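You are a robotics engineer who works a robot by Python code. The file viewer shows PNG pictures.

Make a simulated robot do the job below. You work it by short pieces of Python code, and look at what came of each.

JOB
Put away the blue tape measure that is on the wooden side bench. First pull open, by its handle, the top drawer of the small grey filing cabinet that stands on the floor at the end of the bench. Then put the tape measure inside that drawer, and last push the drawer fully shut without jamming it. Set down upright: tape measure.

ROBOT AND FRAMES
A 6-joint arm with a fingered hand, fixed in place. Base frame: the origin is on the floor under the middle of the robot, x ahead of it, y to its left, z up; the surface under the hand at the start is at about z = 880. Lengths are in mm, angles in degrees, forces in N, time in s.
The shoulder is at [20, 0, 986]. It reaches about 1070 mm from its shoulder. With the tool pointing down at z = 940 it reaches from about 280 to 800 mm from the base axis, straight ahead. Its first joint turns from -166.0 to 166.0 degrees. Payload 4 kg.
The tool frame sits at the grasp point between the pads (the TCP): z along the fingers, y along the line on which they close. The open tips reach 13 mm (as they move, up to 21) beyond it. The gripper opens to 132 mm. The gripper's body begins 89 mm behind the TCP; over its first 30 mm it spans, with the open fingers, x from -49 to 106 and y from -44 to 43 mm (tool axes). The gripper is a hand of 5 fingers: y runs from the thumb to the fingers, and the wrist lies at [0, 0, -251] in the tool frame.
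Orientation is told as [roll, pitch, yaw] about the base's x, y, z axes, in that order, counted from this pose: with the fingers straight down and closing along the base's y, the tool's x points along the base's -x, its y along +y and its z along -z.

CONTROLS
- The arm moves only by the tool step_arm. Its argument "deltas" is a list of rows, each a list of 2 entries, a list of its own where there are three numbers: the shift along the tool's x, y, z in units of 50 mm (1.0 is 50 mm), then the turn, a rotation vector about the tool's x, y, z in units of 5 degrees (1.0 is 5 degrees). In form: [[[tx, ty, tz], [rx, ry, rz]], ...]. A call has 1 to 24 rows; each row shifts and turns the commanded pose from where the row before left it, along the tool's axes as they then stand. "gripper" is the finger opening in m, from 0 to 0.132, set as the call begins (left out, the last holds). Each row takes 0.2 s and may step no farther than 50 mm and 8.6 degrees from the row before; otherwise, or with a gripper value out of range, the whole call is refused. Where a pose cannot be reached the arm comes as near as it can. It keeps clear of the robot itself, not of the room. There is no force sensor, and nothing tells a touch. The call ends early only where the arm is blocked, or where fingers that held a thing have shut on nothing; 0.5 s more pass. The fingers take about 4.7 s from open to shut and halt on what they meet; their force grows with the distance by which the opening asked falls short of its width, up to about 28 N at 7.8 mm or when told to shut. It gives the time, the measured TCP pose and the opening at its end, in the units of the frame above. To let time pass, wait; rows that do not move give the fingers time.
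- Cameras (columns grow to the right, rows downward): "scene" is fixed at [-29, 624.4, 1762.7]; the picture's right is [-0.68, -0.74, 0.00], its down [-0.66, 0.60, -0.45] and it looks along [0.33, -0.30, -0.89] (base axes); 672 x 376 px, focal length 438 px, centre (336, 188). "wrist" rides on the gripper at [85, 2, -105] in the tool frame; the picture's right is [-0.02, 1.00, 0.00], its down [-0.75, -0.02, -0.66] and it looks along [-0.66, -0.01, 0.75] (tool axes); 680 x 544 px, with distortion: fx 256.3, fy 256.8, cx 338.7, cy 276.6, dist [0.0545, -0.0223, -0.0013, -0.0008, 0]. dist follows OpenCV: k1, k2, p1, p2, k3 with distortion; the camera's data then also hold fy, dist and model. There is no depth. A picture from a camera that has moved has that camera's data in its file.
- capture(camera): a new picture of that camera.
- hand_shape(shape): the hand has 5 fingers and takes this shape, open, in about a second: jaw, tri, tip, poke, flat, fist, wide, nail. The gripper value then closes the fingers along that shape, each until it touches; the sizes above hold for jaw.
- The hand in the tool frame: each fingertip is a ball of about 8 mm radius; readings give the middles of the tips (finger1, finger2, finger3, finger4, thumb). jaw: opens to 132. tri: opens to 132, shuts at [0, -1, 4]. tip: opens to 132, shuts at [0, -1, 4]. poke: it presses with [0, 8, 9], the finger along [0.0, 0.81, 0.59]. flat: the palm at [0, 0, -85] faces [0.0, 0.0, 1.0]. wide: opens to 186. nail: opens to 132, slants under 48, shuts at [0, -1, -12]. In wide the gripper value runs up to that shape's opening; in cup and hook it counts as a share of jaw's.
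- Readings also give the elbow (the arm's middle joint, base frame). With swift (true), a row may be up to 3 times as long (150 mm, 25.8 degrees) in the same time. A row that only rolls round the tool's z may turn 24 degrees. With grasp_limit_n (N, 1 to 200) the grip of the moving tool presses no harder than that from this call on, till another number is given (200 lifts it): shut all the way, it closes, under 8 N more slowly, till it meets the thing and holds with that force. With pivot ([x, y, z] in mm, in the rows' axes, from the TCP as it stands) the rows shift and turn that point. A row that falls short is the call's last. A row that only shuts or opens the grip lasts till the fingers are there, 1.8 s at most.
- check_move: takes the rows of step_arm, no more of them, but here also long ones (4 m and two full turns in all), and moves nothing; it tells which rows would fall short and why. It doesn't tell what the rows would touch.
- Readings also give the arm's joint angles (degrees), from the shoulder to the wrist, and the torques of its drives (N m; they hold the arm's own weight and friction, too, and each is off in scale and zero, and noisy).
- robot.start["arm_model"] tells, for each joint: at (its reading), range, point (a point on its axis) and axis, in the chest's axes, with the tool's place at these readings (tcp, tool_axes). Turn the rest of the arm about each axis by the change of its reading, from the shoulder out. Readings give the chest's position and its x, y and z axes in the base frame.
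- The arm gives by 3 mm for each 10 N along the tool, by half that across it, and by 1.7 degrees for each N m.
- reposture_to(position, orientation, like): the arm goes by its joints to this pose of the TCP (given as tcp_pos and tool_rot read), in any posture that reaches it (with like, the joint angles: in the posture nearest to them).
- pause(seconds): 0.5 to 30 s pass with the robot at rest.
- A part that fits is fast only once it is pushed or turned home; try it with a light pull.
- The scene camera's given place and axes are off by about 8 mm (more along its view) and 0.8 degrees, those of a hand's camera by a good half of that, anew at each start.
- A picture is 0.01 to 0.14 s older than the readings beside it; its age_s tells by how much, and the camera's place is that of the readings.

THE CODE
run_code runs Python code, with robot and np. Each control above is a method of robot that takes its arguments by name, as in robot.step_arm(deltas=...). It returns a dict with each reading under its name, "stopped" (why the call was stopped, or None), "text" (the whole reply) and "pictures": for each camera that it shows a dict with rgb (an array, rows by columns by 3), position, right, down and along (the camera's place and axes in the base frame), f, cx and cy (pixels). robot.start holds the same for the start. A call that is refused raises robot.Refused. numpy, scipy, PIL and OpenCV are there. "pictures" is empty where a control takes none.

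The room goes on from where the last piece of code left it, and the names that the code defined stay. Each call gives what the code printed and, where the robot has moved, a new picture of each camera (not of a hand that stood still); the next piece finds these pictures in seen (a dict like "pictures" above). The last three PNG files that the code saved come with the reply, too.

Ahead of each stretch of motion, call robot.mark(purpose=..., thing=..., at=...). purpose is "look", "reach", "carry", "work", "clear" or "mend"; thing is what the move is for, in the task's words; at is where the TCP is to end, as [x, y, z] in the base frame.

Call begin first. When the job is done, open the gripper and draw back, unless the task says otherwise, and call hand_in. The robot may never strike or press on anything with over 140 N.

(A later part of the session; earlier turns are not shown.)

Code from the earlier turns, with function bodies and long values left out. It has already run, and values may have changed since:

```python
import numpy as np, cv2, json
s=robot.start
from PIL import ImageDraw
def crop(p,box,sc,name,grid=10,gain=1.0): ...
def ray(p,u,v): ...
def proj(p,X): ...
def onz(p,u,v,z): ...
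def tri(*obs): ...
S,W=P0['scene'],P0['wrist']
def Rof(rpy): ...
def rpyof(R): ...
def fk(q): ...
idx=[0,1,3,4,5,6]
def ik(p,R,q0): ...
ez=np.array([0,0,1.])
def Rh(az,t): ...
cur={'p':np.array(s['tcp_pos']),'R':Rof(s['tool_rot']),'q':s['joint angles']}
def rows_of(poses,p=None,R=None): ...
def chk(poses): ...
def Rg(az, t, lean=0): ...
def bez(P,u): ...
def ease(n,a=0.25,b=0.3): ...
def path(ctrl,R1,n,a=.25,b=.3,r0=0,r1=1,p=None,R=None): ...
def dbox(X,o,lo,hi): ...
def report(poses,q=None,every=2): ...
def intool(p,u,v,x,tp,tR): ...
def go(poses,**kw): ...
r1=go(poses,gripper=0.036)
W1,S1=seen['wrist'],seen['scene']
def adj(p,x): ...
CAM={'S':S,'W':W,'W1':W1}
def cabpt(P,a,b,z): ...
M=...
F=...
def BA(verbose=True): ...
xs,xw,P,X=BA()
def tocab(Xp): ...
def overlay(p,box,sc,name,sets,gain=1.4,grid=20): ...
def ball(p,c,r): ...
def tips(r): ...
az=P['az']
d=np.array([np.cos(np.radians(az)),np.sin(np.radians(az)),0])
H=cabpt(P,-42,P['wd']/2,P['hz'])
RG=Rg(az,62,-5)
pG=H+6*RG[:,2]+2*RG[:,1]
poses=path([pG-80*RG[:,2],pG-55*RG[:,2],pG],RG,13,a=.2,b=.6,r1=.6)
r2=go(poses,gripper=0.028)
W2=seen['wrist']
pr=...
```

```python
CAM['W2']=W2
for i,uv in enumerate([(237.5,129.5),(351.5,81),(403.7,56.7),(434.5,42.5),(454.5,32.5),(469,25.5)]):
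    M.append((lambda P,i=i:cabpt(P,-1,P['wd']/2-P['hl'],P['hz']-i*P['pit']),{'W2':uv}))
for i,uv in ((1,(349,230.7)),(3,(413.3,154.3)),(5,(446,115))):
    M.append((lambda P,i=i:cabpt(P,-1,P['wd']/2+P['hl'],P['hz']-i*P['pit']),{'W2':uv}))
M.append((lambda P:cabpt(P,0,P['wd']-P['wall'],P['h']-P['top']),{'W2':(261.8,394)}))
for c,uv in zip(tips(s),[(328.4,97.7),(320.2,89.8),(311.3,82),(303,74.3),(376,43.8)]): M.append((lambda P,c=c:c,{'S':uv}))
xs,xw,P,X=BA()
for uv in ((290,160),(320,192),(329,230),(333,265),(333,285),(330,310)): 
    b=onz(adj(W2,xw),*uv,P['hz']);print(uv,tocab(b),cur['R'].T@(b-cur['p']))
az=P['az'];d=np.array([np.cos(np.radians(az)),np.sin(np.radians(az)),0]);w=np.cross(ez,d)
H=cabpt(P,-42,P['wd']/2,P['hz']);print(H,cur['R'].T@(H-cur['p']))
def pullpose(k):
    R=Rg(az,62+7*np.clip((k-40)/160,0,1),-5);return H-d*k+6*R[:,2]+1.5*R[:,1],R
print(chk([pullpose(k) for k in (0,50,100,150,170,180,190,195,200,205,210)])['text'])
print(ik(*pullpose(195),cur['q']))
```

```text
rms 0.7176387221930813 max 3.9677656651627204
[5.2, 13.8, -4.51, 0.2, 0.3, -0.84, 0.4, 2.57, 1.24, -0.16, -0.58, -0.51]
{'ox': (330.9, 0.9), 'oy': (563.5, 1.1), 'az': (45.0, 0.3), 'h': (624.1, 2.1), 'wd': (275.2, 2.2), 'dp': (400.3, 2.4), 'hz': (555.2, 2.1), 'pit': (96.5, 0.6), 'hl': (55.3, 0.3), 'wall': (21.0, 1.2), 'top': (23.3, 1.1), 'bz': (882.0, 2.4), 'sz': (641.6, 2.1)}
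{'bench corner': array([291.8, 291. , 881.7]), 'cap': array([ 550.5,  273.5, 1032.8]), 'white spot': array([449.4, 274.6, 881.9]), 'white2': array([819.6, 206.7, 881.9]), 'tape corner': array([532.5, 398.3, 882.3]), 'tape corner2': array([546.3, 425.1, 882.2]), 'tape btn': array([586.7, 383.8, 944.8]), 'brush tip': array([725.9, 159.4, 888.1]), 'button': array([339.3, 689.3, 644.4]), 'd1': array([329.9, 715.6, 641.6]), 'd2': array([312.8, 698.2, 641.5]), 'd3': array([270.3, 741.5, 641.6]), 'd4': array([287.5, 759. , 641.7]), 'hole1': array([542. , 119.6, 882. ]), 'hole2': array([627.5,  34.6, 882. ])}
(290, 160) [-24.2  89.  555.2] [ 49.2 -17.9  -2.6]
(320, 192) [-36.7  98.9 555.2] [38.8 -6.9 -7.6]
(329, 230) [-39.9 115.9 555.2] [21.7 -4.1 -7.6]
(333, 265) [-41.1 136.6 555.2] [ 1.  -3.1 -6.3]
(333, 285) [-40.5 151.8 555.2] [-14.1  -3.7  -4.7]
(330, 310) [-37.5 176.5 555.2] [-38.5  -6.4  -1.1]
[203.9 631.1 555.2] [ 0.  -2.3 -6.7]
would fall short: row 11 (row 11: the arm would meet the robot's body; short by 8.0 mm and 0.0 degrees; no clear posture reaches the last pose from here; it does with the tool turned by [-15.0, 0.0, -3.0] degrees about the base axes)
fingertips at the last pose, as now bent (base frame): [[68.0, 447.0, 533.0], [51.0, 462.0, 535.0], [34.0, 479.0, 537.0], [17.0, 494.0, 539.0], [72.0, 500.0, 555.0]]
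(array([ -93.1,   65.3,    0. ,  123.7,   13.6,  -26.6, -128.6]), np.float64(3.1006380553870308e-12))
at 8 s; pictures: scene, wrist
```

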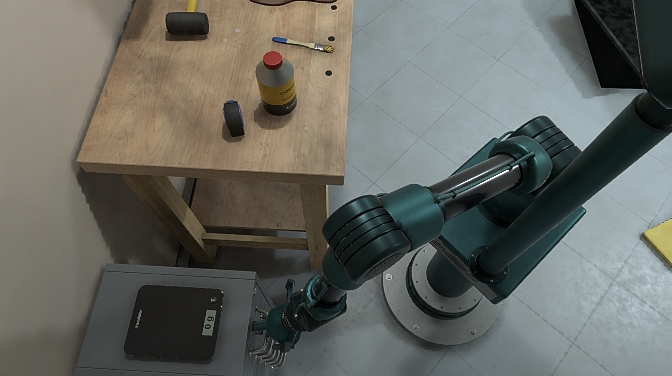

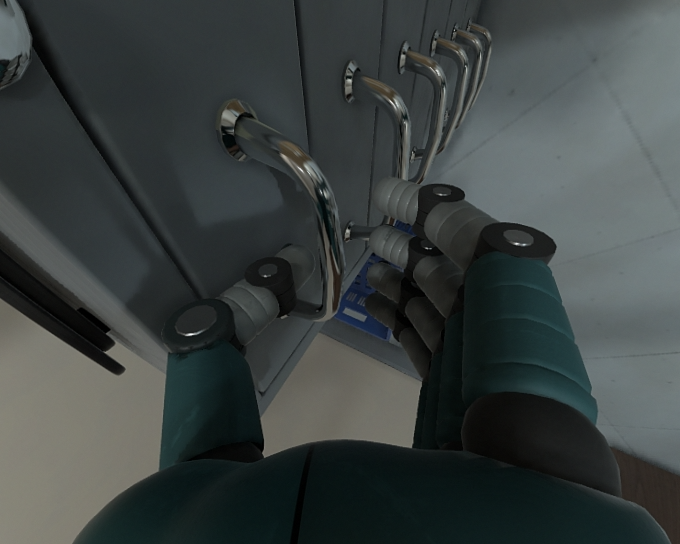

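```python
robot.mark(purpose='work',thing='top drawer, pulled open by its handle',at=pullpose(195)[0].tolist())
r3=go([(cur['p'],cur['R'])],gripper=0.0)
def pullpose(k):
    R=Rg(az,62+7*np.clip((k-30)/165,0,1),-5);return H-d*k+6.7*R[:,2]+2.3*R[:,1],R
r4=go([pullpose(k) for k in (2,6,12,19,25)])
def force(r,r0):
    q=np.array(r['joint angles']);J=np.array([(fk(q+np.eye(7)[i]*.01)[0]-fk(q)[0])/np.radians(.01)/1000 for i in idx])
    f=np.linalg.lstsq(J,(np.array(r['joint torques'])-r0['joint torques'])[idx],rcond=None)[0];return np.array([f@d,f@w,f[2]])
print(force(r3,r2),force(r4,r2))
```

```text
clock: 9.9
tcp_pos: [205.2, 632.4, 547.9]
tool_rot: [-28.1, -4.4, 137.7]
grip_width: 4.7
shape: jaw
fingertips: [[35.3, 3.4, 3.4], [12.4, 5.5, 3.8], [-11.9, 7.1, 5.9], [-34.8, 6.0, 4.3], [0.5, -13.6, 1.8]]
joint angles: [-79.1, 69.1, 0.0, 99.9, 11.1, -15.2, -147.0]
joint torques: [-1.86, -33.5, -0.23, -0.45, -0.35, 0.38, -0.06]
elbow: [106.7, 431.2, 1109.3]
joints allow a turn about the tool's z of: [320.0, -20.0]
chest position: [-0.2, 0.5, 985.8]
chest axes: [[1.0, 0.0, 0.0], [0.0, 1.0, -0.0001], [0.0, 0.0001, 1.0]]
cmd [204.3 632.3 548.3] [-28.1  -4.4 137.5] err [ 0.9  0.1 -0.4]
clock: 11.3
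tcp_pos: [187.7, 614.8, 542.6]
tool_rot: [-27.9, -4.3, 137.5]
grip_width: 1.3
shape: jaw
fingertips: [[34.9, -1.1, 1.9], [11.5, 3.2, 2.7], [-11.7, 4.0, 3.9], [-34.8, 3.3, 3.6], [0.1, -4.1, -0.3]]
joint angles: [-81.0, 68.9, 0.0, 103.5, 12.4, -17.9, -144.2]
joint torques: [-0.66, -37.92, -0.3, -2.31, 1.32, -0.67, 0.1]
elbow: [89.2, 435.2, 1111.8]
joints allow a turn about the tool's z of: [310.0, -20.0]
chest position: [-0.1, 0.5, 985.8]
chest axes: [[1.0, 0.0, 0.0], [0.0, 1.0, -0.0001], [0.0, 0.0001, 1.0]]
cmd [186.6 614.7 548.2] [-28.1  -4.4 137.3] err [ 1.1  0.1 -5.6]
[-4.8 -0.5  1.8] [-2.4 -1.8  8.1]
at 11 s; pictures: scene, wrist
```

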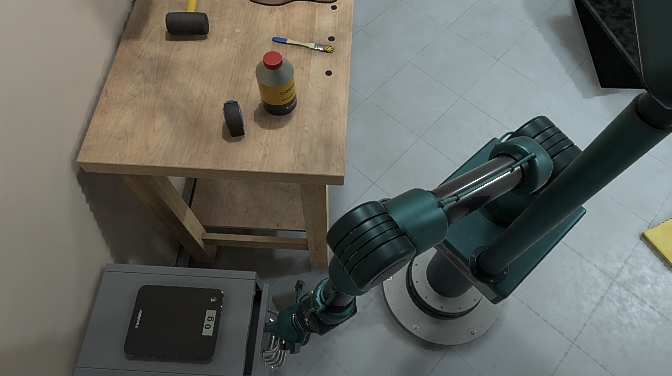

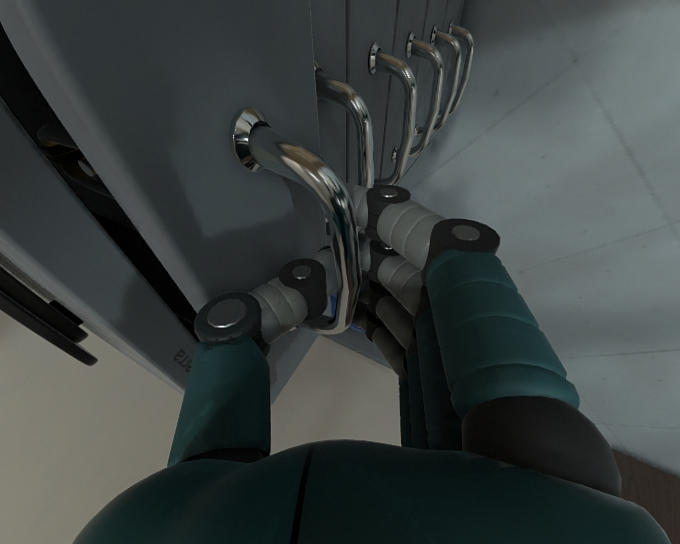

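```python
r5=go([pullpose(25+170*e) for e in ease(16,.25,.35)])
print(force(r5,r2),tocab(r5['tcp_pos']))
```

```text
clock: 14.9
tcp_pos: [66.6, 494.1, 543.4]
tool_rot: [-21.7, -4.7, 137.0]
grip_width: 0.1
shape: jaw
fingertips: [[35.1, -1.0, 3.5], [11.5, 2.2, 4.3], [-11.5, 4.3, 4.3], [-35.5, 2.8, 4.5], [0.3, -4.9, 0.5]]
joint angles: [-93.3, 66.1, 0.0, 123.5, 14.2, -27.5, -128.2]
joint torques: [-1.39, -39.12, -0.22, 1.36, 1.13, -0.98, 0.05]
elbow: [-6.5, 430.0, 1133.7]
joints allow a turn about the tool's z of: [300.0, -40.0]
chest position: [-0.2, 0.6, 985.8]
chest axes: [[1.0, 0.0, 0.0], [0.0, 1.0, -0.0002], [0.0, 0.0002, 1.0]]
cmd [ 65.8 493.9 548.1] [-21.1  -4.7 136.8] err [ 0.8  0.2 -4.7]
[-6.9 -4.1 17.3] [-236.   137.7  543.4]
at 15 s; pictures: scene, wrist
```

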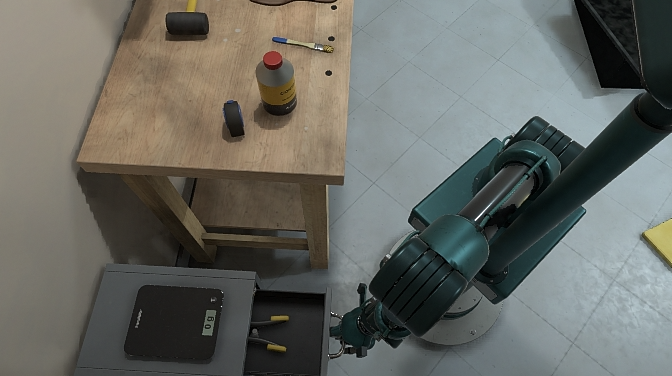

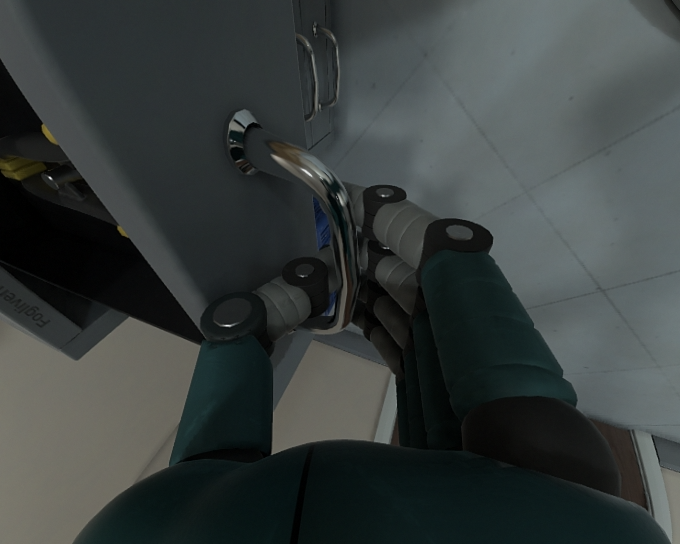

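```python
S5,W5=seen['scene'],seen['wrist']
crop(S5,(235,275,365,376),11,'a.png',gain=2.6)
crop(W5,(0,40,240,380),4,'b.png',gain=3.5,grid=20)
```

```text
at 15 s; pictures: a.png, b.png
```

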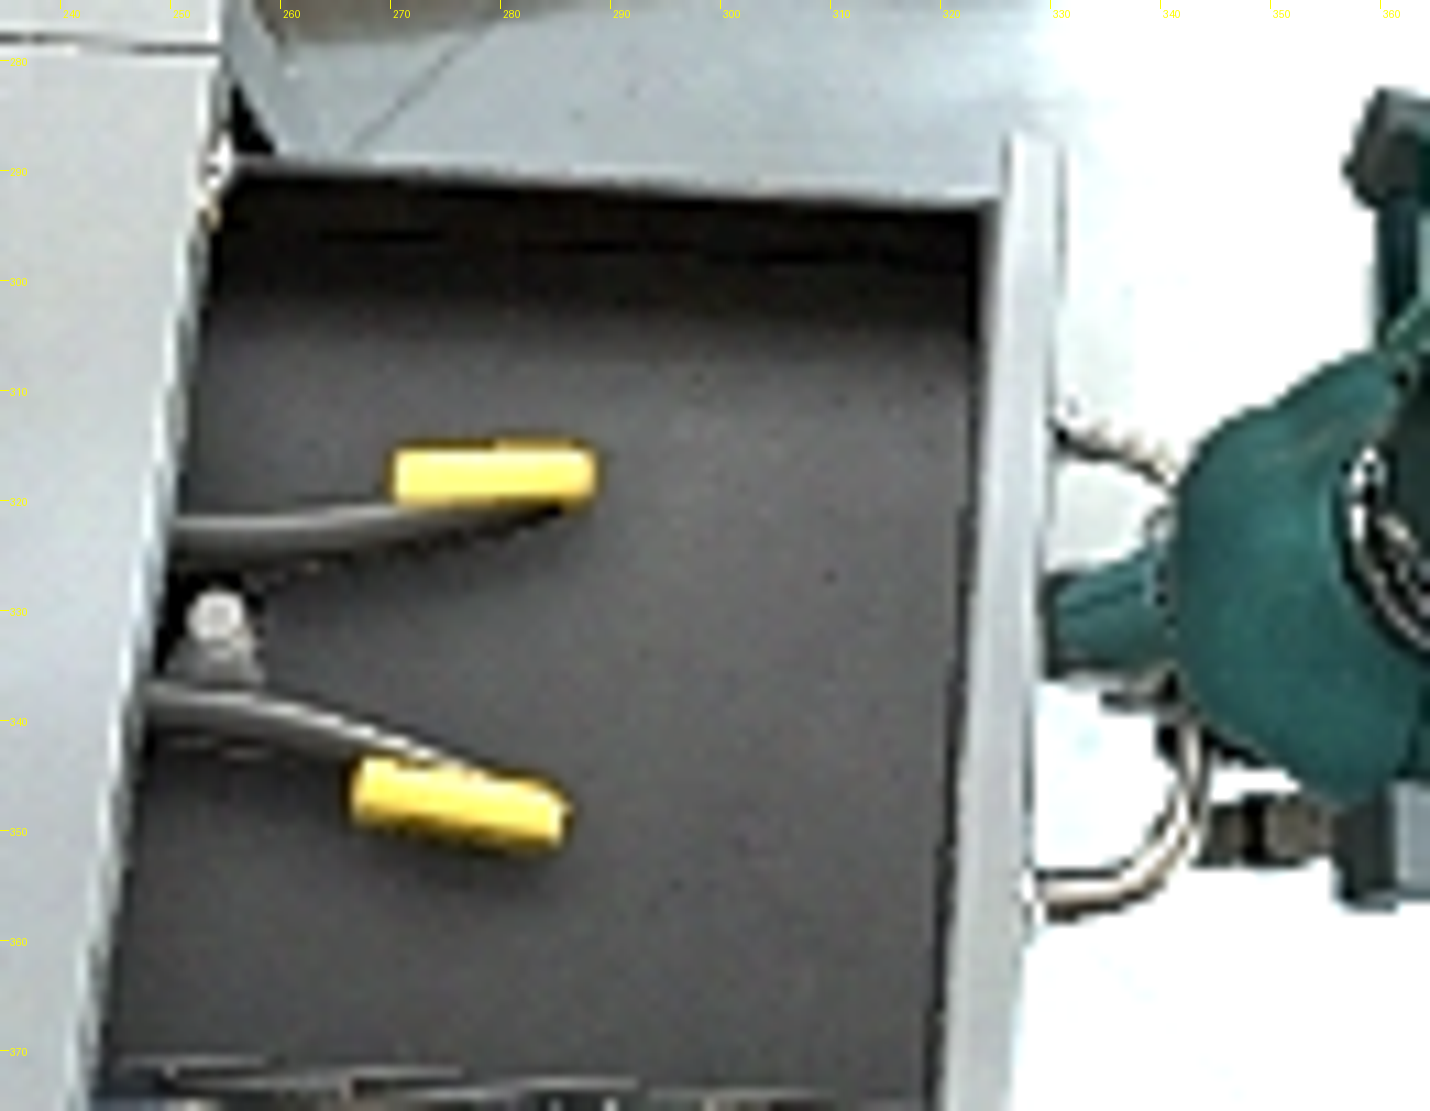

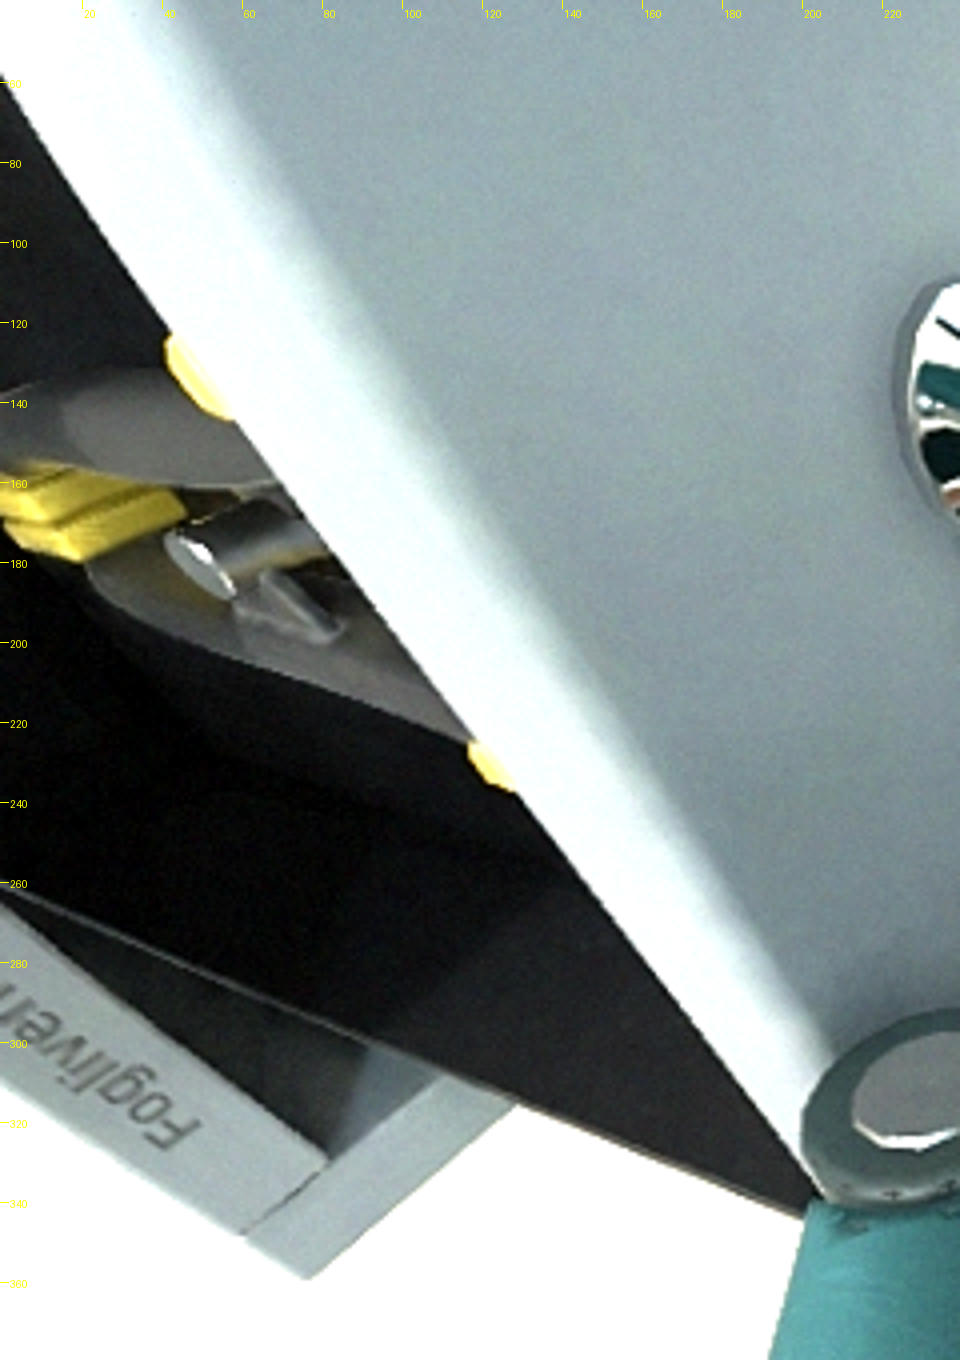

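```python
Sa=adj(S,xs);Wa=adj(W,xw)
for n,uv,z in [('front in',(326,287),600),('front out',(331.3,287),600),('front in2',(320,372),600),('front out2',(326.5,372),600),('side',(258,289.5),580),('side2',(324,292.5),580),('floor edge',(270,296),515),('floor edge2',(315,298.5),515),
 ('far floor',(250,371.5),515),('far top',(260,374),580),('pl1',(289,314.5),535),('pl1b',(289,320),535),('pl2',(286.5,347),535),('pl2b',(285.5,351.5),535),('pl1c',(270,315),535),('pl2c',(266.5,348),535)]:
    print(n,tocab(onz(Sa,*uv,z)))
x,e=tri((Sa,254.3,330.3),(adj(W5,xw),49.5,180.5));print('pin',tocab(x),e)
x,e=tri((Sa,266.7,346),(adj(W5,xw),119,231));print('pl2 start',tocab(x),e)
def onw(p,u,v,b):
    o,dd=ray(p,u,v);return tocab(o+dd*(b-tocab(o)[1])/(dd@w))
print('far side top',onw(adj(W5,xw),200,344,244),onw(adj(W5,xw),40,277,244))
print(proj(adj(W5,xw),[cabpt(P,0,P['wd'],P['h']),cabpt(P,0,P['wd']-P['wall'],P['h']-P['top'])]))
bz=P['bz']
print('tape corners',onz(Wa,436,245.5,bz),onz(Wa,411.5,271.5,bz),onz(Wa,449.5,251.5,bz))
```

```text
front in [-187.8   24.3  600. ]
front out [-201.9   23.4  600. ]
front in2 [-186.9  233.9  600. ]
front out2 [-202.8  233.   600. ]
side [ -4.6  36.8 580. ]
side2 [-182.9   34.5  580. ]
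floor edge [-29.2  38.  515. ]
floor edge2 [-156.7   37.6  515. ]
far floor [ -1.1 237.4 515. ]
far top [-38.  245.5 580. ]
pl1 [-90.1  89.5 535. ]
pl1b [-91.7 104.  535. ]
pl2 [-92.3 173.5 535. ]
pl2b [-90.8 184.9 535. ]
pl1c [-38.5  93.8 535. ]
pl2c [-39.8 179.  535. ]
pin [ -3.2 137.9 543.7] [0.6 0.6]
pl2 start [-40.8 175.  541.9] [0.2 0.2]
far side top [-121.5  244.   578.2] [ 89.8 244.  578.1]
[[ 73.6 359.4]
 [ 82.5 326.8]]
tape corners [533.1 399.3 882. ] [591.7 367.  882. ] [546.3 425.7 882. ]
at 15 s; pictures: none, as the robot has not moved
```

```python
print('foot',tocab(onz(adj(W5,xw),243.5,141,P['hz'])),'bar',tocab(onz(adj(W5,xw),347,280,P['hz'])))
C=lambda a,b,z:cabpt(P,a,b,z)
T=np.array([569,396.3,bz]);RT=Rof([0,0,-28])
pA=C(-185,112,715);RA=Rof([-12,-4,112])
a0=tocab(cur['p']);print(a0)
seg1=path([C(a0[0]-3,a0[1],620),C(a0[0]-3,a0[1],665),pA],RA,11,a=.45,b=.2,r0=.28)
for p,R in seg1: print(tocab(p),tocab(p+R@[0,-22,3]),tocab(p+R@[0,-46,-50]),ik(p,R,cur['q'])[0])
pB=T+[0,0,150]
seg2=path([C(-75,55,860),C(0,-60,1070),pB+[-30,30,45],pB],RT,24,a=.12,b=.22,p=pA,R=RA)
report(seg1+seg2)
print(chk(seg1)['text']);print(chk((seg1+seg2)[0::2])['text'])
```

```text
foot [-204.1   82.8  555.2] bar [-244.3  140.2  555.2]
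[-236.8  138.2  548.1]
[-236.9  138.2  550.7] [-215.2  138.4  555.8] [-211.8  133.8  613.7] [ -93.    65.     0.   123.8   13.4  -26.3 -128.8]
[-237.2  138.2  558.2] [-215.5  138.4  563.3] [-212.1  133.8  621.2] [ -93.    64.     0.   124.4   13.3  -25.9 -128.9]
[-237.6  138.1  570.8] [-216.   138.4  575.9] [-212.5  133.8  633.8] [ -93.    62.3    0.   125.4   13.2  -25.1 -129.1]
[-237.8  138.   588.5] [-216.2  138.2  593.6] [-212.7  133.6  651.5] [ -93.    59.8    0.   126.6   13.1  -23.9 -129.4]
[-236.9  137.3  611.1] [-215.3  136.8  616. ] [-211.2  131.9  673.8] [ -92.8   56.5    0.   127.4   12.7  -20.7 -128.3]
[-233.5  135.4  635.8] [-211.8  133.2  639.9] [-206.4  127.8  697.6] [ -92.1   52.8    0.   127.2   12.1  -15.1 -125.5]
[-226.2  131.8  659.3] [-204.6  127.8  662.8] [-197.9  121.8  720.3] [ -90.8   49.5    0.   126.4   11.3   -9.3 -123.4]
[-214.8  126.3  680.8] [-193.5  120.6  683.7] [-185.7  113.8  740.9] [ -89.    46.7    0.   124.9   10.4   -3.5 -121.7]
[-200.2  119.2  699.8] [-179.3  112.   702. ] [-170.3  104.3  758.9] [ -86.7   44.5    0.   122.8    9.6    2.2 -120.2]
[-188.9  113.9  711.3] [-168.4  105.5  713.1] [-158.7   97.2  769.9] [ -85.1   43.4    0.   121.     9.     6.  -119.2]
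[-185.  112.  715.] [-164.7  103.3  716.6] [-154.7   94.7  773.3] [ -84.5   43.1    0.   120.4    8.9    7.3 -118.9]
max step 31.02599001910422 7.016367693850682
1 [ 65.5 493.6 558.2] [ -93.    64.     0.   124.4   13.3  -25.9 -128.9] 0.0 bench 190 cab 162 bottle 428
3 [ 65.2 493.  588.5] [ -93.    59.8    0.   126.6   13.1  -23.9 -129.4] 0.0 bench 190 cab 163 bottle 416
5 [ 70.1 494.2 635.8] [ -92.1   52.8    0.   127.2   12.1  -15.1 -125.5] 0.0 bench 188 cab 156 bottle 400
7 [ 89.7 501.  680.8] [ -89.    46.7    0.   124.9   10.4   -3.5 -121.7] 0.0 bench 178 cab 142 bottle 381
9 [116.8 510.5 711.3] [ -85.1   43.4    0.   121.     9.     6.  -119.2] 0.0 bench 167 cab 130 bottle 361
11 [124.2 513.  719.1] [ -84.2   42.7    0.   120.1    8.9    8.1 -118.2] 0.0 bench 164 cab 128 bottle 356
13 [150.7 519.7 752.4] [ -81.4   39.6    0.   117.4    9.1   14.4 -112.1] 0.0 bench 154 cab 139 bottle 342
15 [188.9 525.2 801. ] [ -77.5   35.8    0.   113.     9.4   23.5 -103.3] 0.0 bench 142 cab 173 bottle 316
17 [228.1 526.1 849.1] [-73.5  32.7   0.  108.    9.8  32.6 -94.7] 0.0 bench 117 cab 212 bottle 283
19 [268.9 522.7 895.7] [-69.3  30.6   0.  102.4  10.2  41.4 -86.2] 0.0 bench 90 cab 245 bottle 253
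21 [311.9 514.9 939.7] [-64.8  29.4   0.   96.   10.5  49.9 -77.9] 0.0 bench 77 cab 285 bottle 226
23 [357.7 502.6 979.7] [-60.   29.3   0.   89.1  10.8  57.9 -69.8] 0.0 bench 90 cab 322 bottle 175
25 [ 406.5  485.4 1013.8] [-54.8  30.2   0.   81.5  10.9  65.5 -61.7] 0.0 bench 115 cab 354 bottle 125
27 [ 458.4  462.9 1039.2] [-49.2  32.2   0.   73.7  10.5  72.2 -53.3] 0.0 bench 140 cab 386 bottle 74
29 [ 512.2  434.9 1051.2] [-43.2  35.3   0.   66.2   8.2  77.6 -43.3] 0.0 bench 151 cab 415 bottle 26
31 [ 551.5  410.3 1045.5] [-38.3  37.9   0.   62.1   3.5  79.6 -33.1] 0.0 bench 147 cab 430 bottle 3
33 [ 567.5  397.8 1034. ] [-36.1  39.1   0.   61.8   0.4  79.1 -26.9] 0.0 bench 136 cab 432 bottle 0
every row is in reach
fingertips at the last pose, as now bent (base frame): [[136.0, 480.0, 710.0], [125.0, 500.0, 710.0], [114.0, 522.0, 710.0], [107.0, 544.0, 712.0], [126.0, 513.0, 715.0]]
every row is in reach
fingertips at the last pose, as now bent (base frame): [[538.0, 411.0, 1028.0], [560.0, 403.0, 1027.0], [582.0, 393.0, 1026.0], [602.0, 382.0, 1026.0], [567.0, 391.0, 1030.0]]
at 15 s; pictures: scene, wrist
```

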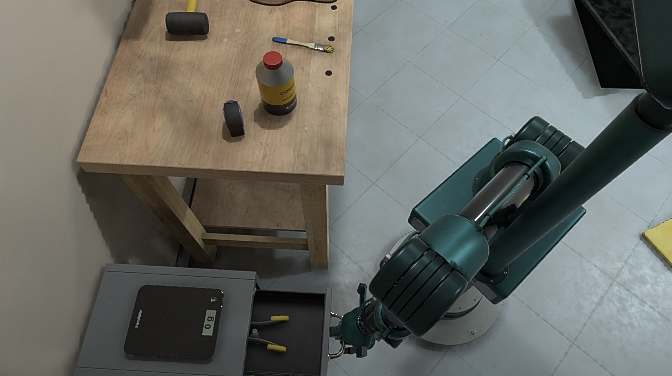

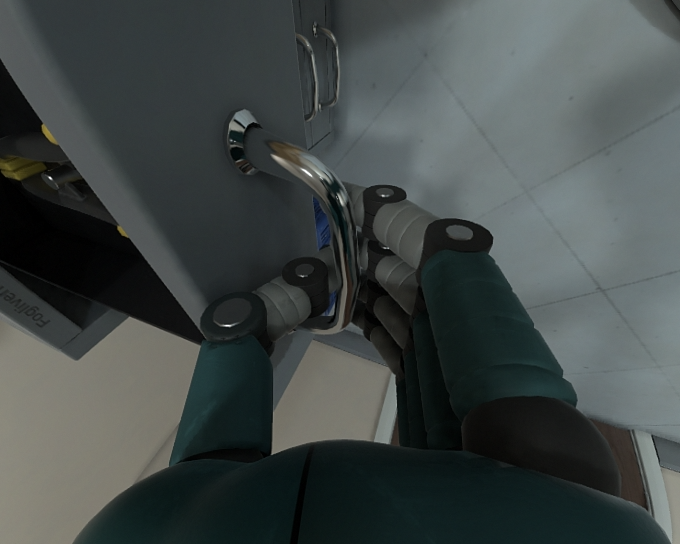

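```python
rel=[(cur['p']-d*k,cur['R']) for k in (1,3,5,6.5,7)]
a1=tocab(rel[-1][0])
seg1=rel+path([C(a1[0]-2,a1[1],625),C(a1[0]-1,a1[1],665),pA],RA,10,a=.45,b=.2,r0=.28,p=rel[-1][0])
c=chk(seg1)['text'];print(c)
if c.startswith('every'):
    robot.mark(purpose='clear',thing='handle of the top drawer',at=pA.tolist())
    r6=go(seg1,gripper=0.026)
```

```text
would fall short: row 8 (row 8: the arm would meet the robot's body; short by 8.0 mm and 0.0 degrees; another posture of the arm reaches the last pose)
fingertips at the last pose, as now bent (base frame): [[136.0, 480.0, 710.0], [125.0, 500.0, 710.0], [114.0, 522.0, 710.0], [107.0, 544.0, 712.0], [126.0, 513.0, 715.0]]
at 15 s; pictures: scene, wrist
```

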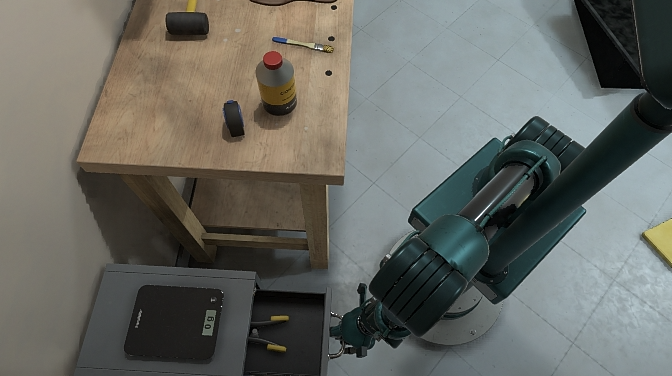

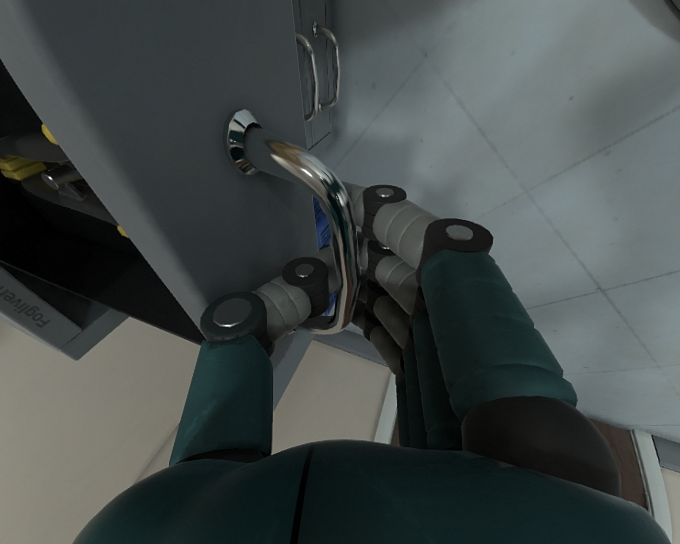

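```python
rel=[(cur['p']-d*k-w*k*.2,Rg(az,69,-5-k/7)) for k in (1,3,5,6.5,7)]
a1=tocab(rel[-1][0])
seg1=rel+path([C(a1[0]-1,a1[1]-8,625),C(a1[0],a1[1]-14,665),pA],RA,10,a=.45,b=.2,r0=.15,p=rel[-1][0],R=rel[-1][1])
for p,R in seg1: print(tocab(p),tocab(p+R@[0,-23,3]),tocab(p+R@[0,-46,-50]),ik(p,R,cur['q'])[0][:2])
c=chk(seg1)['text'];print(c)
if c.startswith('every'):
    robot.mark(purpose='clear',thing='handle of the top drawer',at=pA.tolist())
    r6=go(seg1,gripper=0.026)
```

```text
[-237.8  138.   548.1] [-215.2  138.2  553.6] [-212.7  133.5  611.1] [-93.   65.4]
[-239.8  137.6  548.1] [-217.2  137.9  553.6] [-214.6  132.8  611.1] [-93.   65.4]
[-241.8  137.2  548.1] [-219.2  137.5  553.6] [-216.6  132.2  611.1] [-93.   65.4]
[-243.3  136.9  548.1] [-220.7  137.2  553.6] [-218.1  131.7  611.1] [-93.1  65.4]
[-243.8  136.8  548.1] [-221.2  137.1  553.6] [-218.6  131.6  611.1] [-93.1  65.4]
[-243.8  136.5  551.2] [-221.3  136.8  556.7] [-218.7  131.2  614.1] [-93.  65.]
[-243.9  135.5  560.3] [-221.3  135.8  565.8] [-218.8  130.3  623.2] [-92.9  63.8]
[-243.9  133.8  575.6] [-221.4  134.1  581. ] [-218.8  128.6  638.5] [-92.7  61.7]
[-243.4  131.4  596.9] [-220.8  130.4  601.8] [-217.3  124.7  659.2] [-92.5  58.4]
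[-240.7  127.9  624.1] [-218.1  125.3  628.4] [-213.4  119.3  685.7] [-91.8  54.3]
[-233.9  124.1  650.5] [-211.4  119.8  654.2] [-205.6  113.4  711.3] [-90.6  50.4]
[-221.7  120.   674.8] [-199.5  114.1  677.9] [-192.5  107.1  734.8] [-88.8  47.1]
[-204.8  115.9  696.2] [-183.   108.4  698.7] [-175.   100.9  755.4] [-86.7  44.7]
[-190.1  113.   710.5] [-168.8  104.2  712.5] [-160.    96.3  769.1] [-85.1  43.4]
[-185.  112.  715.] [-163.8  102.9  716.8] [-154.7   94.7  773.3] [-84.5  43.1]
every row is in reach
fingertips at the last pose, as now bent (base frame): [[136.0, 480.0, 710.0], [125.0, 500.0, 710.0], [114.0, 522.0, 710.0], [107.0, 544.0, 712.0], [126.0, 514.0, 715.0]]
clock: 18.3
tcp_pos: [120.3, 513.7, 715.8]
tool_rot: [-11.9, -3.9, 112.0]
grip_width: 28.4
shape: jaw
fingertips: [[34.2, 20.9, 5.5], [11.9, 20.9, 4.9], [-12.0, 20.7, 5.6], [-35.3, 21.3, 5.4], [0.0, -23.8, 1.8]]
joint angles: [-84.5, 42.9, 0.0, 120.2, 8.9, 7.7, -119.1]
joint torques: [-1.08, -28.35, -0.27, -2.89, 0.43, 0.06, -0.07]
elbow: [51.9, 337.2, 1290.6]
joints allow a turn about the tool's z of: [290.0, -50.0]
chest position: [-0.2, 0.4, 985.8]
chest axes: [[1.0, 0.0, 0.0], [0.0, 1.0, 0.0], [0.0, 0.0, 1.0]]
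cmd [120.9 512.  715. ] [-12.  -4. 112.] err [-0.6  1.7  0.8]
at 18 s; pictures: scene, wrist
```

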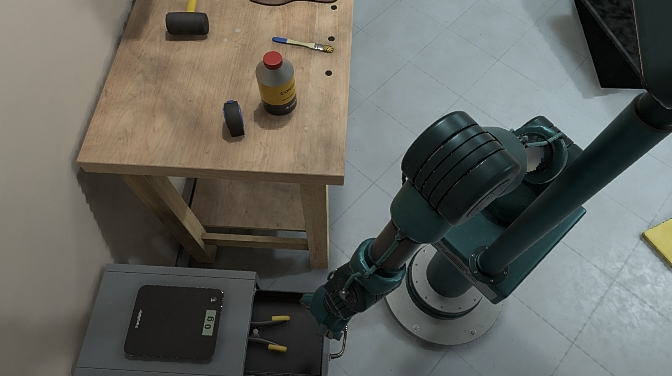

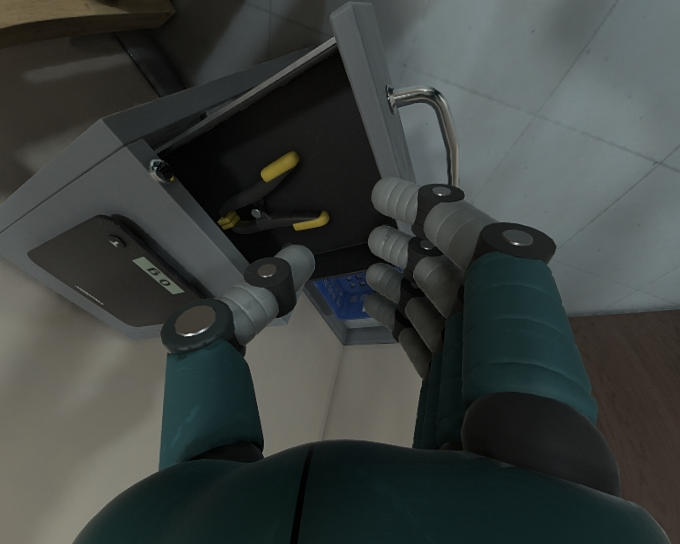

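```python
S6,W6=seen['scene'],seen['wrist']
crop(W6,(90,0,470,320),4,'a.png',gain=2.2,grid=20)
crop(W6,(220,130,400,300),7,'b.png',gain=5,grid=10)
```

```text
at 18 s; pictures: a.png, b.png
```

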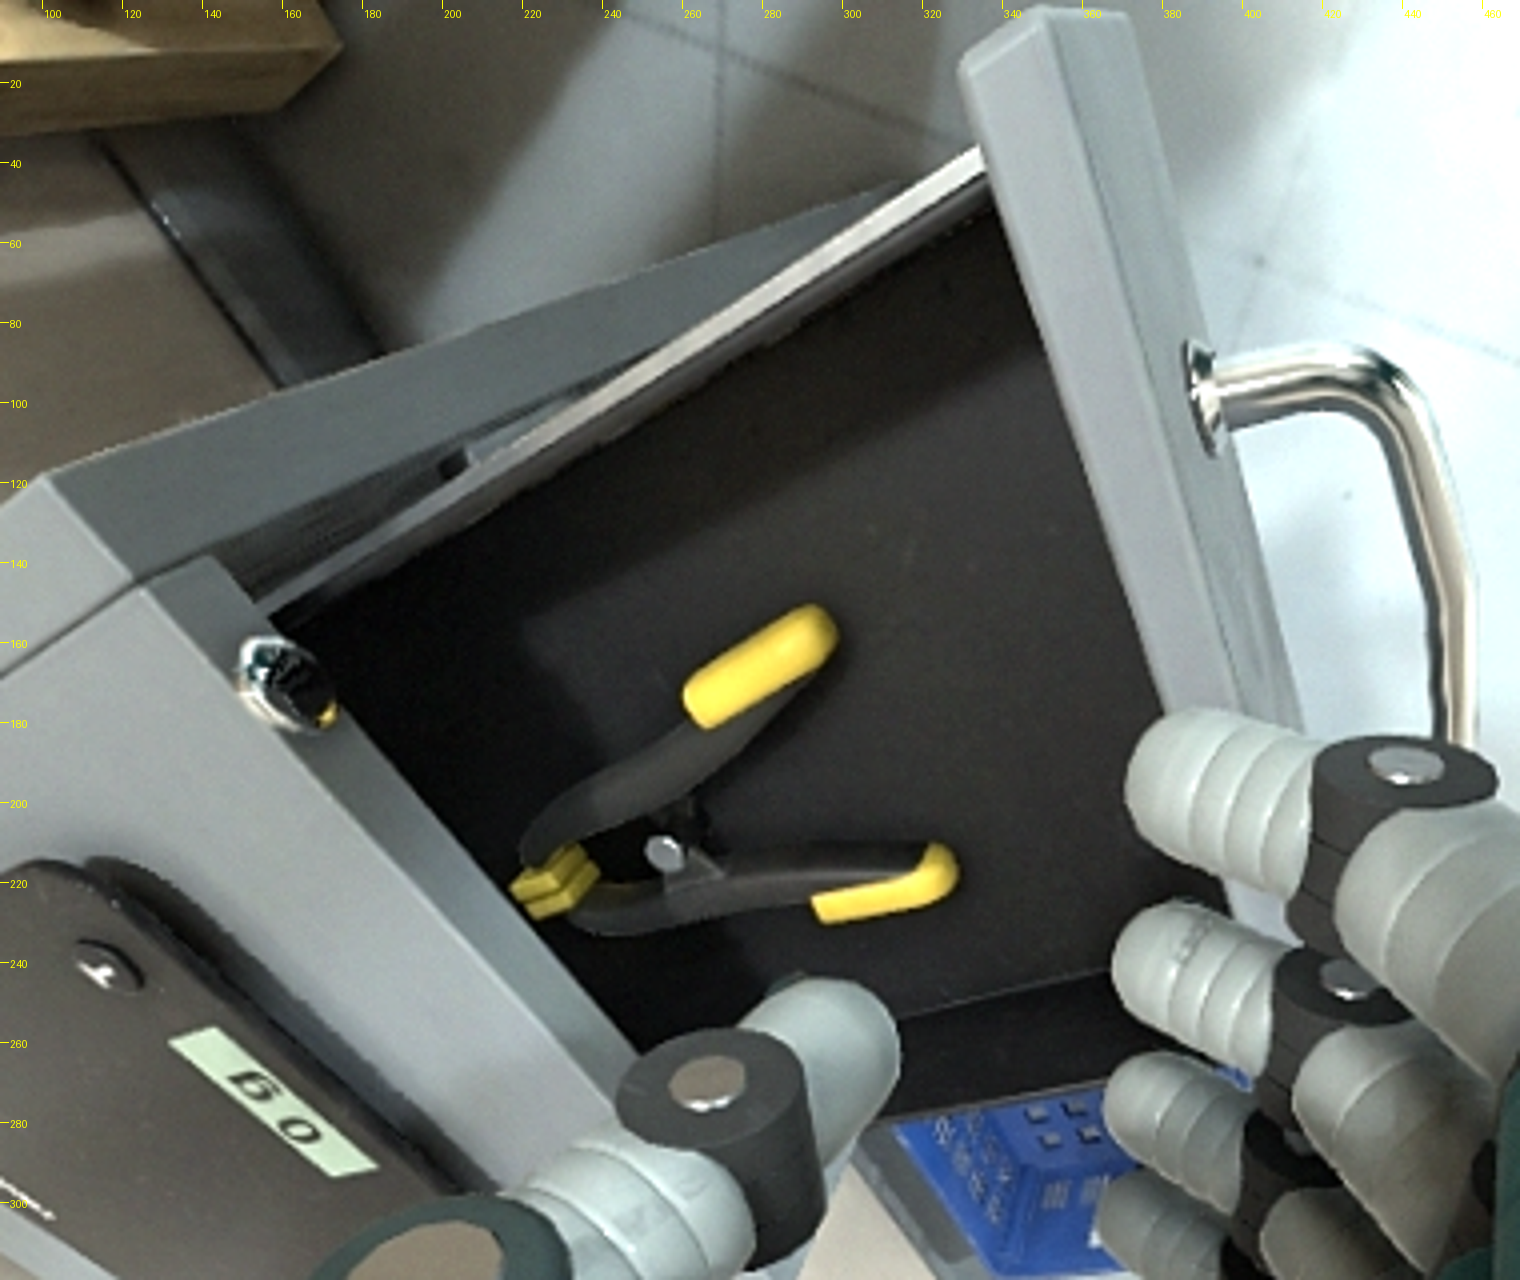

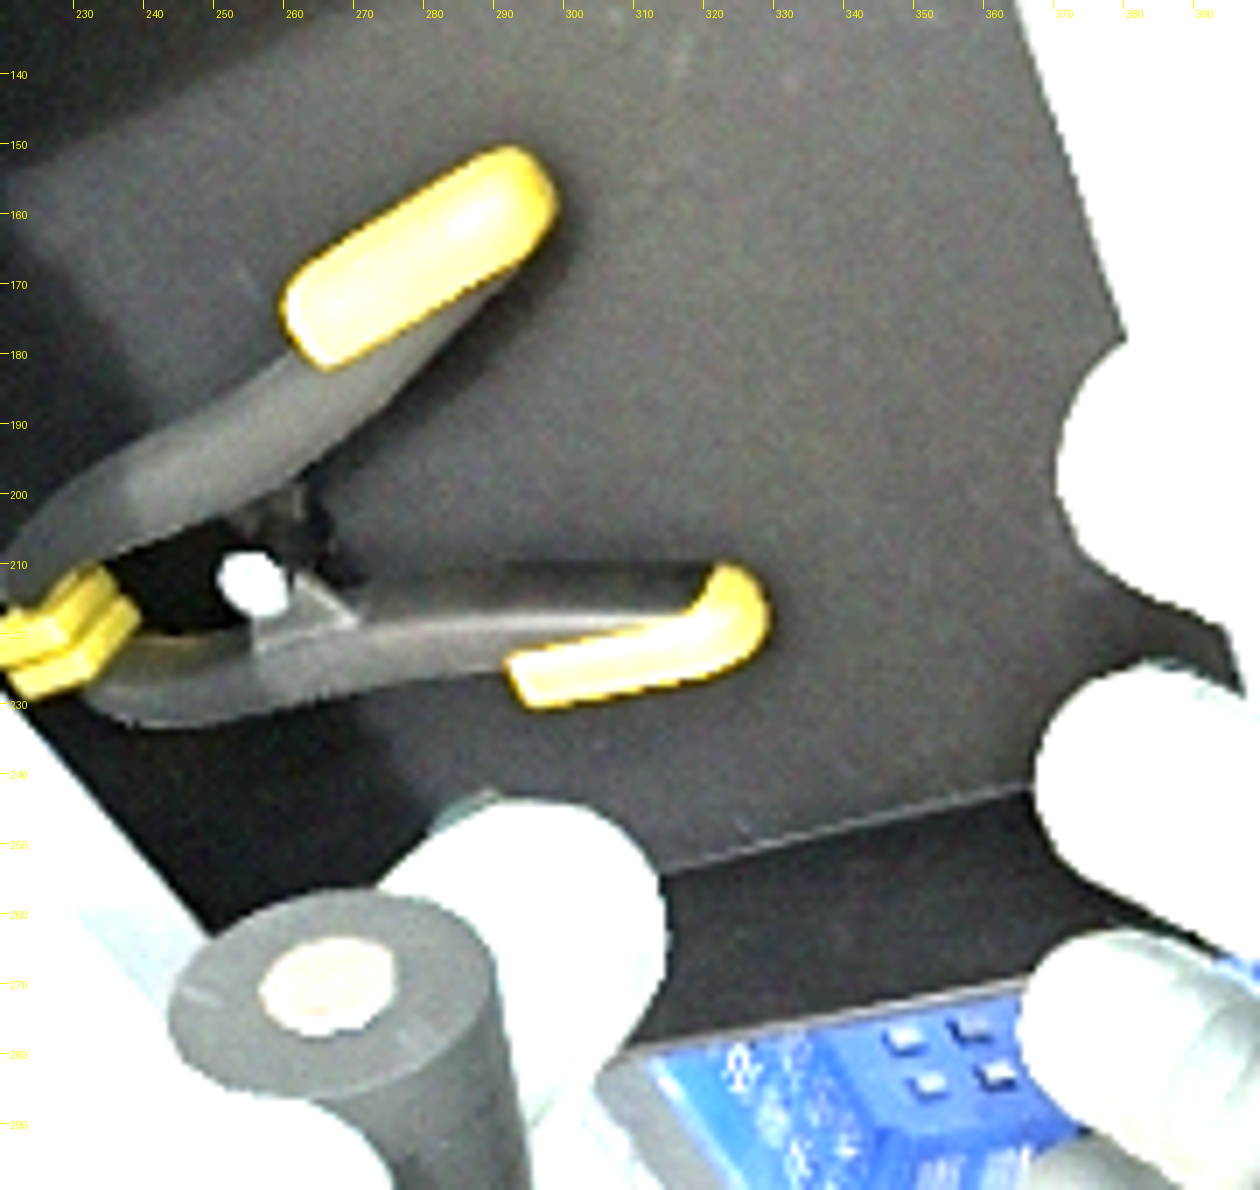

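```python
CAM['W6']=W6;CAM['W5']=W5
M.append((lambda P:cabpt(P,0,0,P['h']),{'W6':(101,117.8)}));M.append((lambda P:cabpt(P,0,P['wall'],P['h']),{'W6':(123.7,145.3)}))
M.append((lambda P:cabpt(P,0,P['wd'],P['h']),{'W5':(76.5,359.3)}));M.append((lambda P:cabpt(P,0,P['wd']-P['wall'],P['h']),{'W5':(60,348)}))
for k,uv in (('button',(114.5,242)),('d1',(131.3,260)),('d2',(143.5,255.8)),('d3',(184.3,290.8)),('d4',(172.3,293.5))):F[k]['W6']=uv
xs,xw,P,X=BA();Sa=adj(S,xs);Wa=adj(W,xw);W6a=adj(W6,xw);bz=P['bz']
print('foot',tocab(onz(W6a,390.5,98.5,P['hz'])),'bar',tocab(onz(W6a,452.5,150,P['hz'])))
for n,uv,z in (('front in',(331,20),601),('front in',(378,172),601),('front out',(351,5),601),('side top out',(300,56.5),578),('side top in',(300,63),578),('floor near',(300,71),515),('floor near',(240,110),515),('cl1',(298,156),530),('cl2',(329,217),530),('cl1in',(293,167),535),('cl2in',(320,210),518)): print(n,tocab(onz(W6a,*uv,z)))
for b in (236,238,240,242): print(b,'floor far',onw(W6a,340,247.8,b),'top far',onw(W6a,340,274.5,b))
x,e=tri((Sa,254.3,330.3),(W6a,255.6,212.8));print('pin',tocab(x),e)
def ona(p,u,v,a):
    o,dd=ray(p,u,v);return tocab(o+dd*(a-tocab(o)[0])/(dd@d))
print('rail underside',ona(W6a,200,204,0),ona(adj(W5,xw),81.5,329,0))
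A_,B_,C_=onz(Wa,436,245.5,bz),onz(Wa,411.5,271.5,bz),onz(Wa,449.5,251.5,bz);print(A_,B_,C_,(B_+C_)/2)
def handpts(o):
    h=o/2;L=[]
    for x in(-35,35):L+=[[x,h+8,5,9],[x,h+20,-22,11],[x,42+o*.16,-50,12],[x,35,-90,16],[x,-32,-95,16],[x,-32,-130,16],[x,32,-130,16]]
    L+=[[0,-h-10,3,11],[0,-h-14,-22,12],[0,-44-o*.11,-50,14],[90,2,-108,24],[0,0,-200,45],[0,0,-251,55]];return np.array(L,float)
BOT=X['cap']
def clear(p,R,o):
    L=handpts(o);Q=L[:,:3]@R.T+p;r=np.linalg.norm(Q[:,:2]-BOT[:2],axis=1)
    db=np.minimum(np.hypot(np.maximum(0,r-39),np.maximum(0,Q[:,2]-1005)),np.hypot(np.maximum(0,r-20),np.maximum(0,Q[:,2]-1035)))-L[:,3]
    return round(db.min())
T=(B_+C_)/2;pB=T+[0,0,150]
seg2=path([C(-75,55,860),C(10,-60,1070),pB+[-20,35,45],pB],RT,24,a=.14,b=.22)
print([clear(p,R,66) for p,R in seg2],clear(T+[0,0,48],RT,66));report(seg2,every=4);print(chk(seg2)['text'])
```

```text
rms 0.8279733951097799 max 5.0291468591538955
[7.85, 13.67, -4.99, 0.2, 0.14, -0.97, 0.2, 2.37, 1.79, -0.26, -0.4, -0.66]
{'ox': (332.0, 0.5), 'oy': (563.5, 0.9), 'az': (45.2, 0.2), 'h': (622.2, 1.8), 'wd': (278.8, 1.0), 'dp': (402.6, 2.8), 'hz': (554.4, 2.0), 'pit': (96.9, 0.6), 'hl': (55.5, 0.3), 'wall': (21.5, 0.6), 'top': (22.5, 0.8), 'bz': (882.4, 2.4), 'sz': (641.6, 2.0)}
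{'bench corner': array([292.4, 290.9, 882.1]), 'cap': array([ 550.5,  274.5, 1033.2]), 'white spot': array([449.8, 275.2, 882.3]), 'white2': array([820.2, 208.8, 882.4]), 'tape corner': array([532.4, 399.2, 882.8]), 'tape corner2': array([546.2, 426.1, 882.7]), 'tape btn': array([586.6, 384.8, 945.2]), 'brush tip': array([725.8, 161.5, 889.4]), 'button': array([338.4, 689.7, 644.3]), 'd1': array([328.9, 716. , 641.7]), 'd2': array([311.8, 698.5, 641.6]), 'd3': array([269.4, 741.3, 641.6]), 'd4': array([286.6, 759.1, 641.6]), 'hole1': array([542.8, 120.8, 882.4]), 'hole2': array([628.5,  36.3, 882.5])}
foot [-207.8   83.8  554.4] bar [-247.2  141.2  554.4]
front in [-192.6   26.1  601. ]
front in [-190.7  120.1  601. ]
front out [-206.    25.6  601. ]
side top out [-158.    31.3  578. ]
side top in [-156.1   34.4  578. ]
floor near [-129.9   37.1  515. ]
floor near [-49.   38.7 515. ]
cl1 [-94.4  99.5 530. ]
cl2 [-94.  180.4 530. ]
cl1in [-84.9 106.7 535. ]
cl2in [-80.4 172.8 518. ]
236 floor far [-83.7 235.4 524. ] top far [-98.3 235.4 584.3]
238 floor far [-82.  237.4 521. ] top far [-96.8 237.4 581.9]
240 floor far [-80.4 239.4 518. ] top far [-95.3 239.4 579.6]
242 floor far [-78.7 241.4 515. ] top far [-93.8 241.4 577.2]
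pin [ -3.3 139.3 540.9] [0.7 0.7]
rail underside [  0.2  90.5 601. ] [  0.8 258.3 601.9]
[533.  400.1 882.4] [591.7 368.2 882.4] [546.1 426.6 882.4] [568.9 397.4 882.4]
[374, 371, 366, 360, 351, 334, 316, 298, 279, 261, 242, 222, 204, 186, 168, 148, 129, 110, 91, 75, 61, 50, 43, 41] 25
max step 31.450412931648664 7.095840802580246
3 [166.5 522.7 771.7] [ -79.8   38.     0.   115.7    9.2   18.1 -108.6] 0.0 bench 148 cab 151 bottle 334
7 [247.  526.9 868.1] [-71.6  32.    0.  105.3  10.   36.4 -91.2] 0.0 bench 105 cab 224 bottle 269
11 [335.2 513.9 956.7] [-62.6  29.9   0.   92.1  10.7  53.8 -74.4] 0.0 bench 79 cab 300 bottle 204
15 [ 434.4  481.3 1025.9] [-52.3  32.    0.   76.3  11.1  69.3 -58. ] 0.0 bench 127 cab 368 bottle 102
19 [ 537.4  426.2 1050.8] [-40.7  37.6   0.   62.    6.5  79.9 -38.3] 0.0 bench 152 cab 425 bottle 11
23 [ 568.9  397.4 1032.4] [-35.9  39.3   0.   61.7  -0.   79.  -26.1] 0.0 bench 134 cab 431 bottle 0
every row is in reach
fingertips at the last pose, as now bent (base frame): [[548.0, 432.0, 1028.0], [568.0, 421.0, 1028.0], [590.0, 409.0, 1028.0], [610.0, 399.0, 1028.0], [558.0, 375.0, 1031.0]]
at 18 s; pictures: scene, wrist
```

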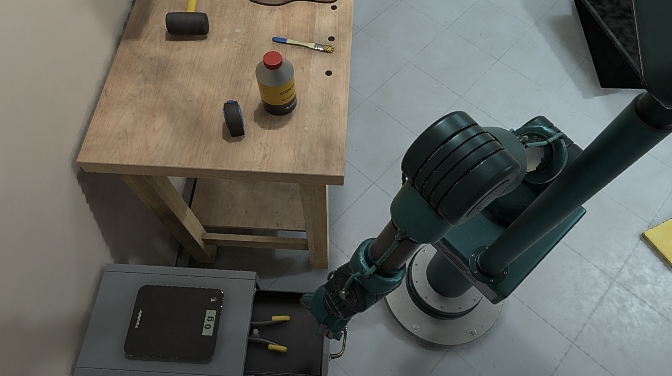

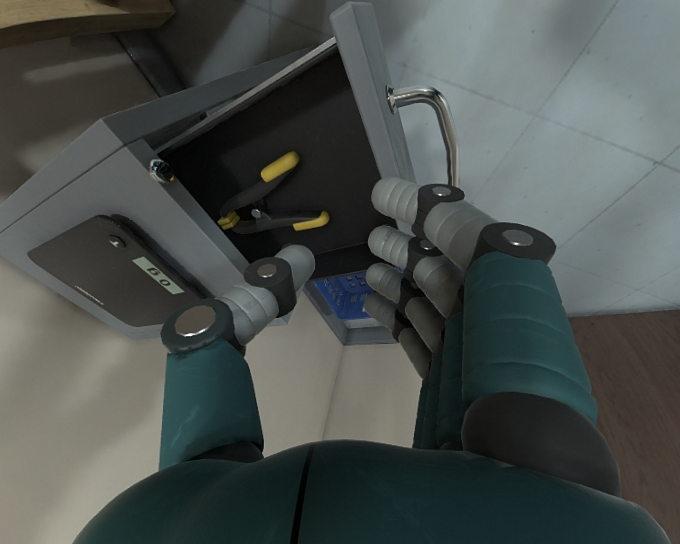

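```python
az=P['az'];d=np.array([np.cos(np.radians(az)),np.sin(np.radians(az)),0]);w=np.cross(ez,d)
pB=T+[0,0,130]
seg2=path([C(-75,55,860),C(10,-60,1070),pB+[-15,30,65],pB],RT,24,a=.14,b=.22,r1=.97)
print([clear(p,R,66) for p,R in seg2]);report(seg2,every=4)
c=chk(seg2)['text'];print(c)
if c.startswith('every'):
    robot.mark(purpose='reach',thing='blue tape measure',at=(T+[0,0,48]).tolist())
    r7=go(seg2,gripper=0.066)
```

```text
[374, 371, 367, 360, 351, 333, 315, 297, 278, 259, 240, 221, 202, 184, 165, 145, 125, 105, 85, 68, 53, 43, 37, 35]
max step 31.582444559406596 7.315299796474476
3 [166.7 522.7 771.9] [ -79.8   38.     0.   115.6    9.2   18.2 -108.1] 0.0 bench 149 cab 151 bottle 335
7 [247.7 526.7 868.6] [-71.6  32.    0.  105.2  10.   36.7 -89.9] 0.0 bench 104 cab 224 bottle 269
11 [336.8 512.9 956.8] [-62.3  30.    0.   91.9  10.6  54.1 -72.3] 0.0 bench 79 cab 300 bottle 200
15 [ 437.6  479.  1024. ] [-51.7  32.2   0.   76.2  10.4  69.5 -54.8] 0.0 bench 125 cab 367 bottle 99
19 [ 541.6  422.7 1039.9] [-39.8  38.    0.   63.    3.7  78.7 -32.6] 0.0 bench 141 cab 418 bottle 4
23 [ 568.9  397.4 1012.4] [-35.9  39.6   0.   64.2  -0.   76.1 -26.1] 0.0 bench 114 cab 414 bottle 0
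every row is in reach
fingertips at the last pose, as now bent (base frame): [[548.0, 432.0, 1008.0], [569.0, 421.0, 1008.0], [590.0, 410.0, 1008.0], [610.0, 399.0, 1008.0], [558.0, 376.0, 1011.0]]
clock: 23.3
tcp_pos: [569.6, 396.7, 1011.7]
tool_rot: [-0.1, 0.2, -27.9]
grip_width: 64.8
shape: jaw
fingertips: [[34.9, 40.2, 5.0], [12.0, 40.1, 4.5], [-12.3, 41.1, 5.3], [-35.0, 40.0, 4.9], [0.1, -42.7, 2.7]]
joint angles: [-35.8, 39.7, 0.0, 64.2, 0.0, 76.3, -26.2]
joint torques: [-0.88, -32.99, -0.24, -8.25, 0.03, 0.1, -0.11]
elbow: [281.7, 185.9, 1309.1]
joints allow a turn about the tool's z of: [200.0, -140.0]
chest position: [-0.2, 0.4, 985.8]
chest axes: [[1.0, 0.0, 0.0], [0.0, 1.0, 0.0], [0.0, 0.0, 1.0]]
cmd [ 568.9  397.4 1012.4] [  0.   0. -28.] err [ 0.7 -0.7 -0.7]
at 23 s; pictures: scene, wrist
```

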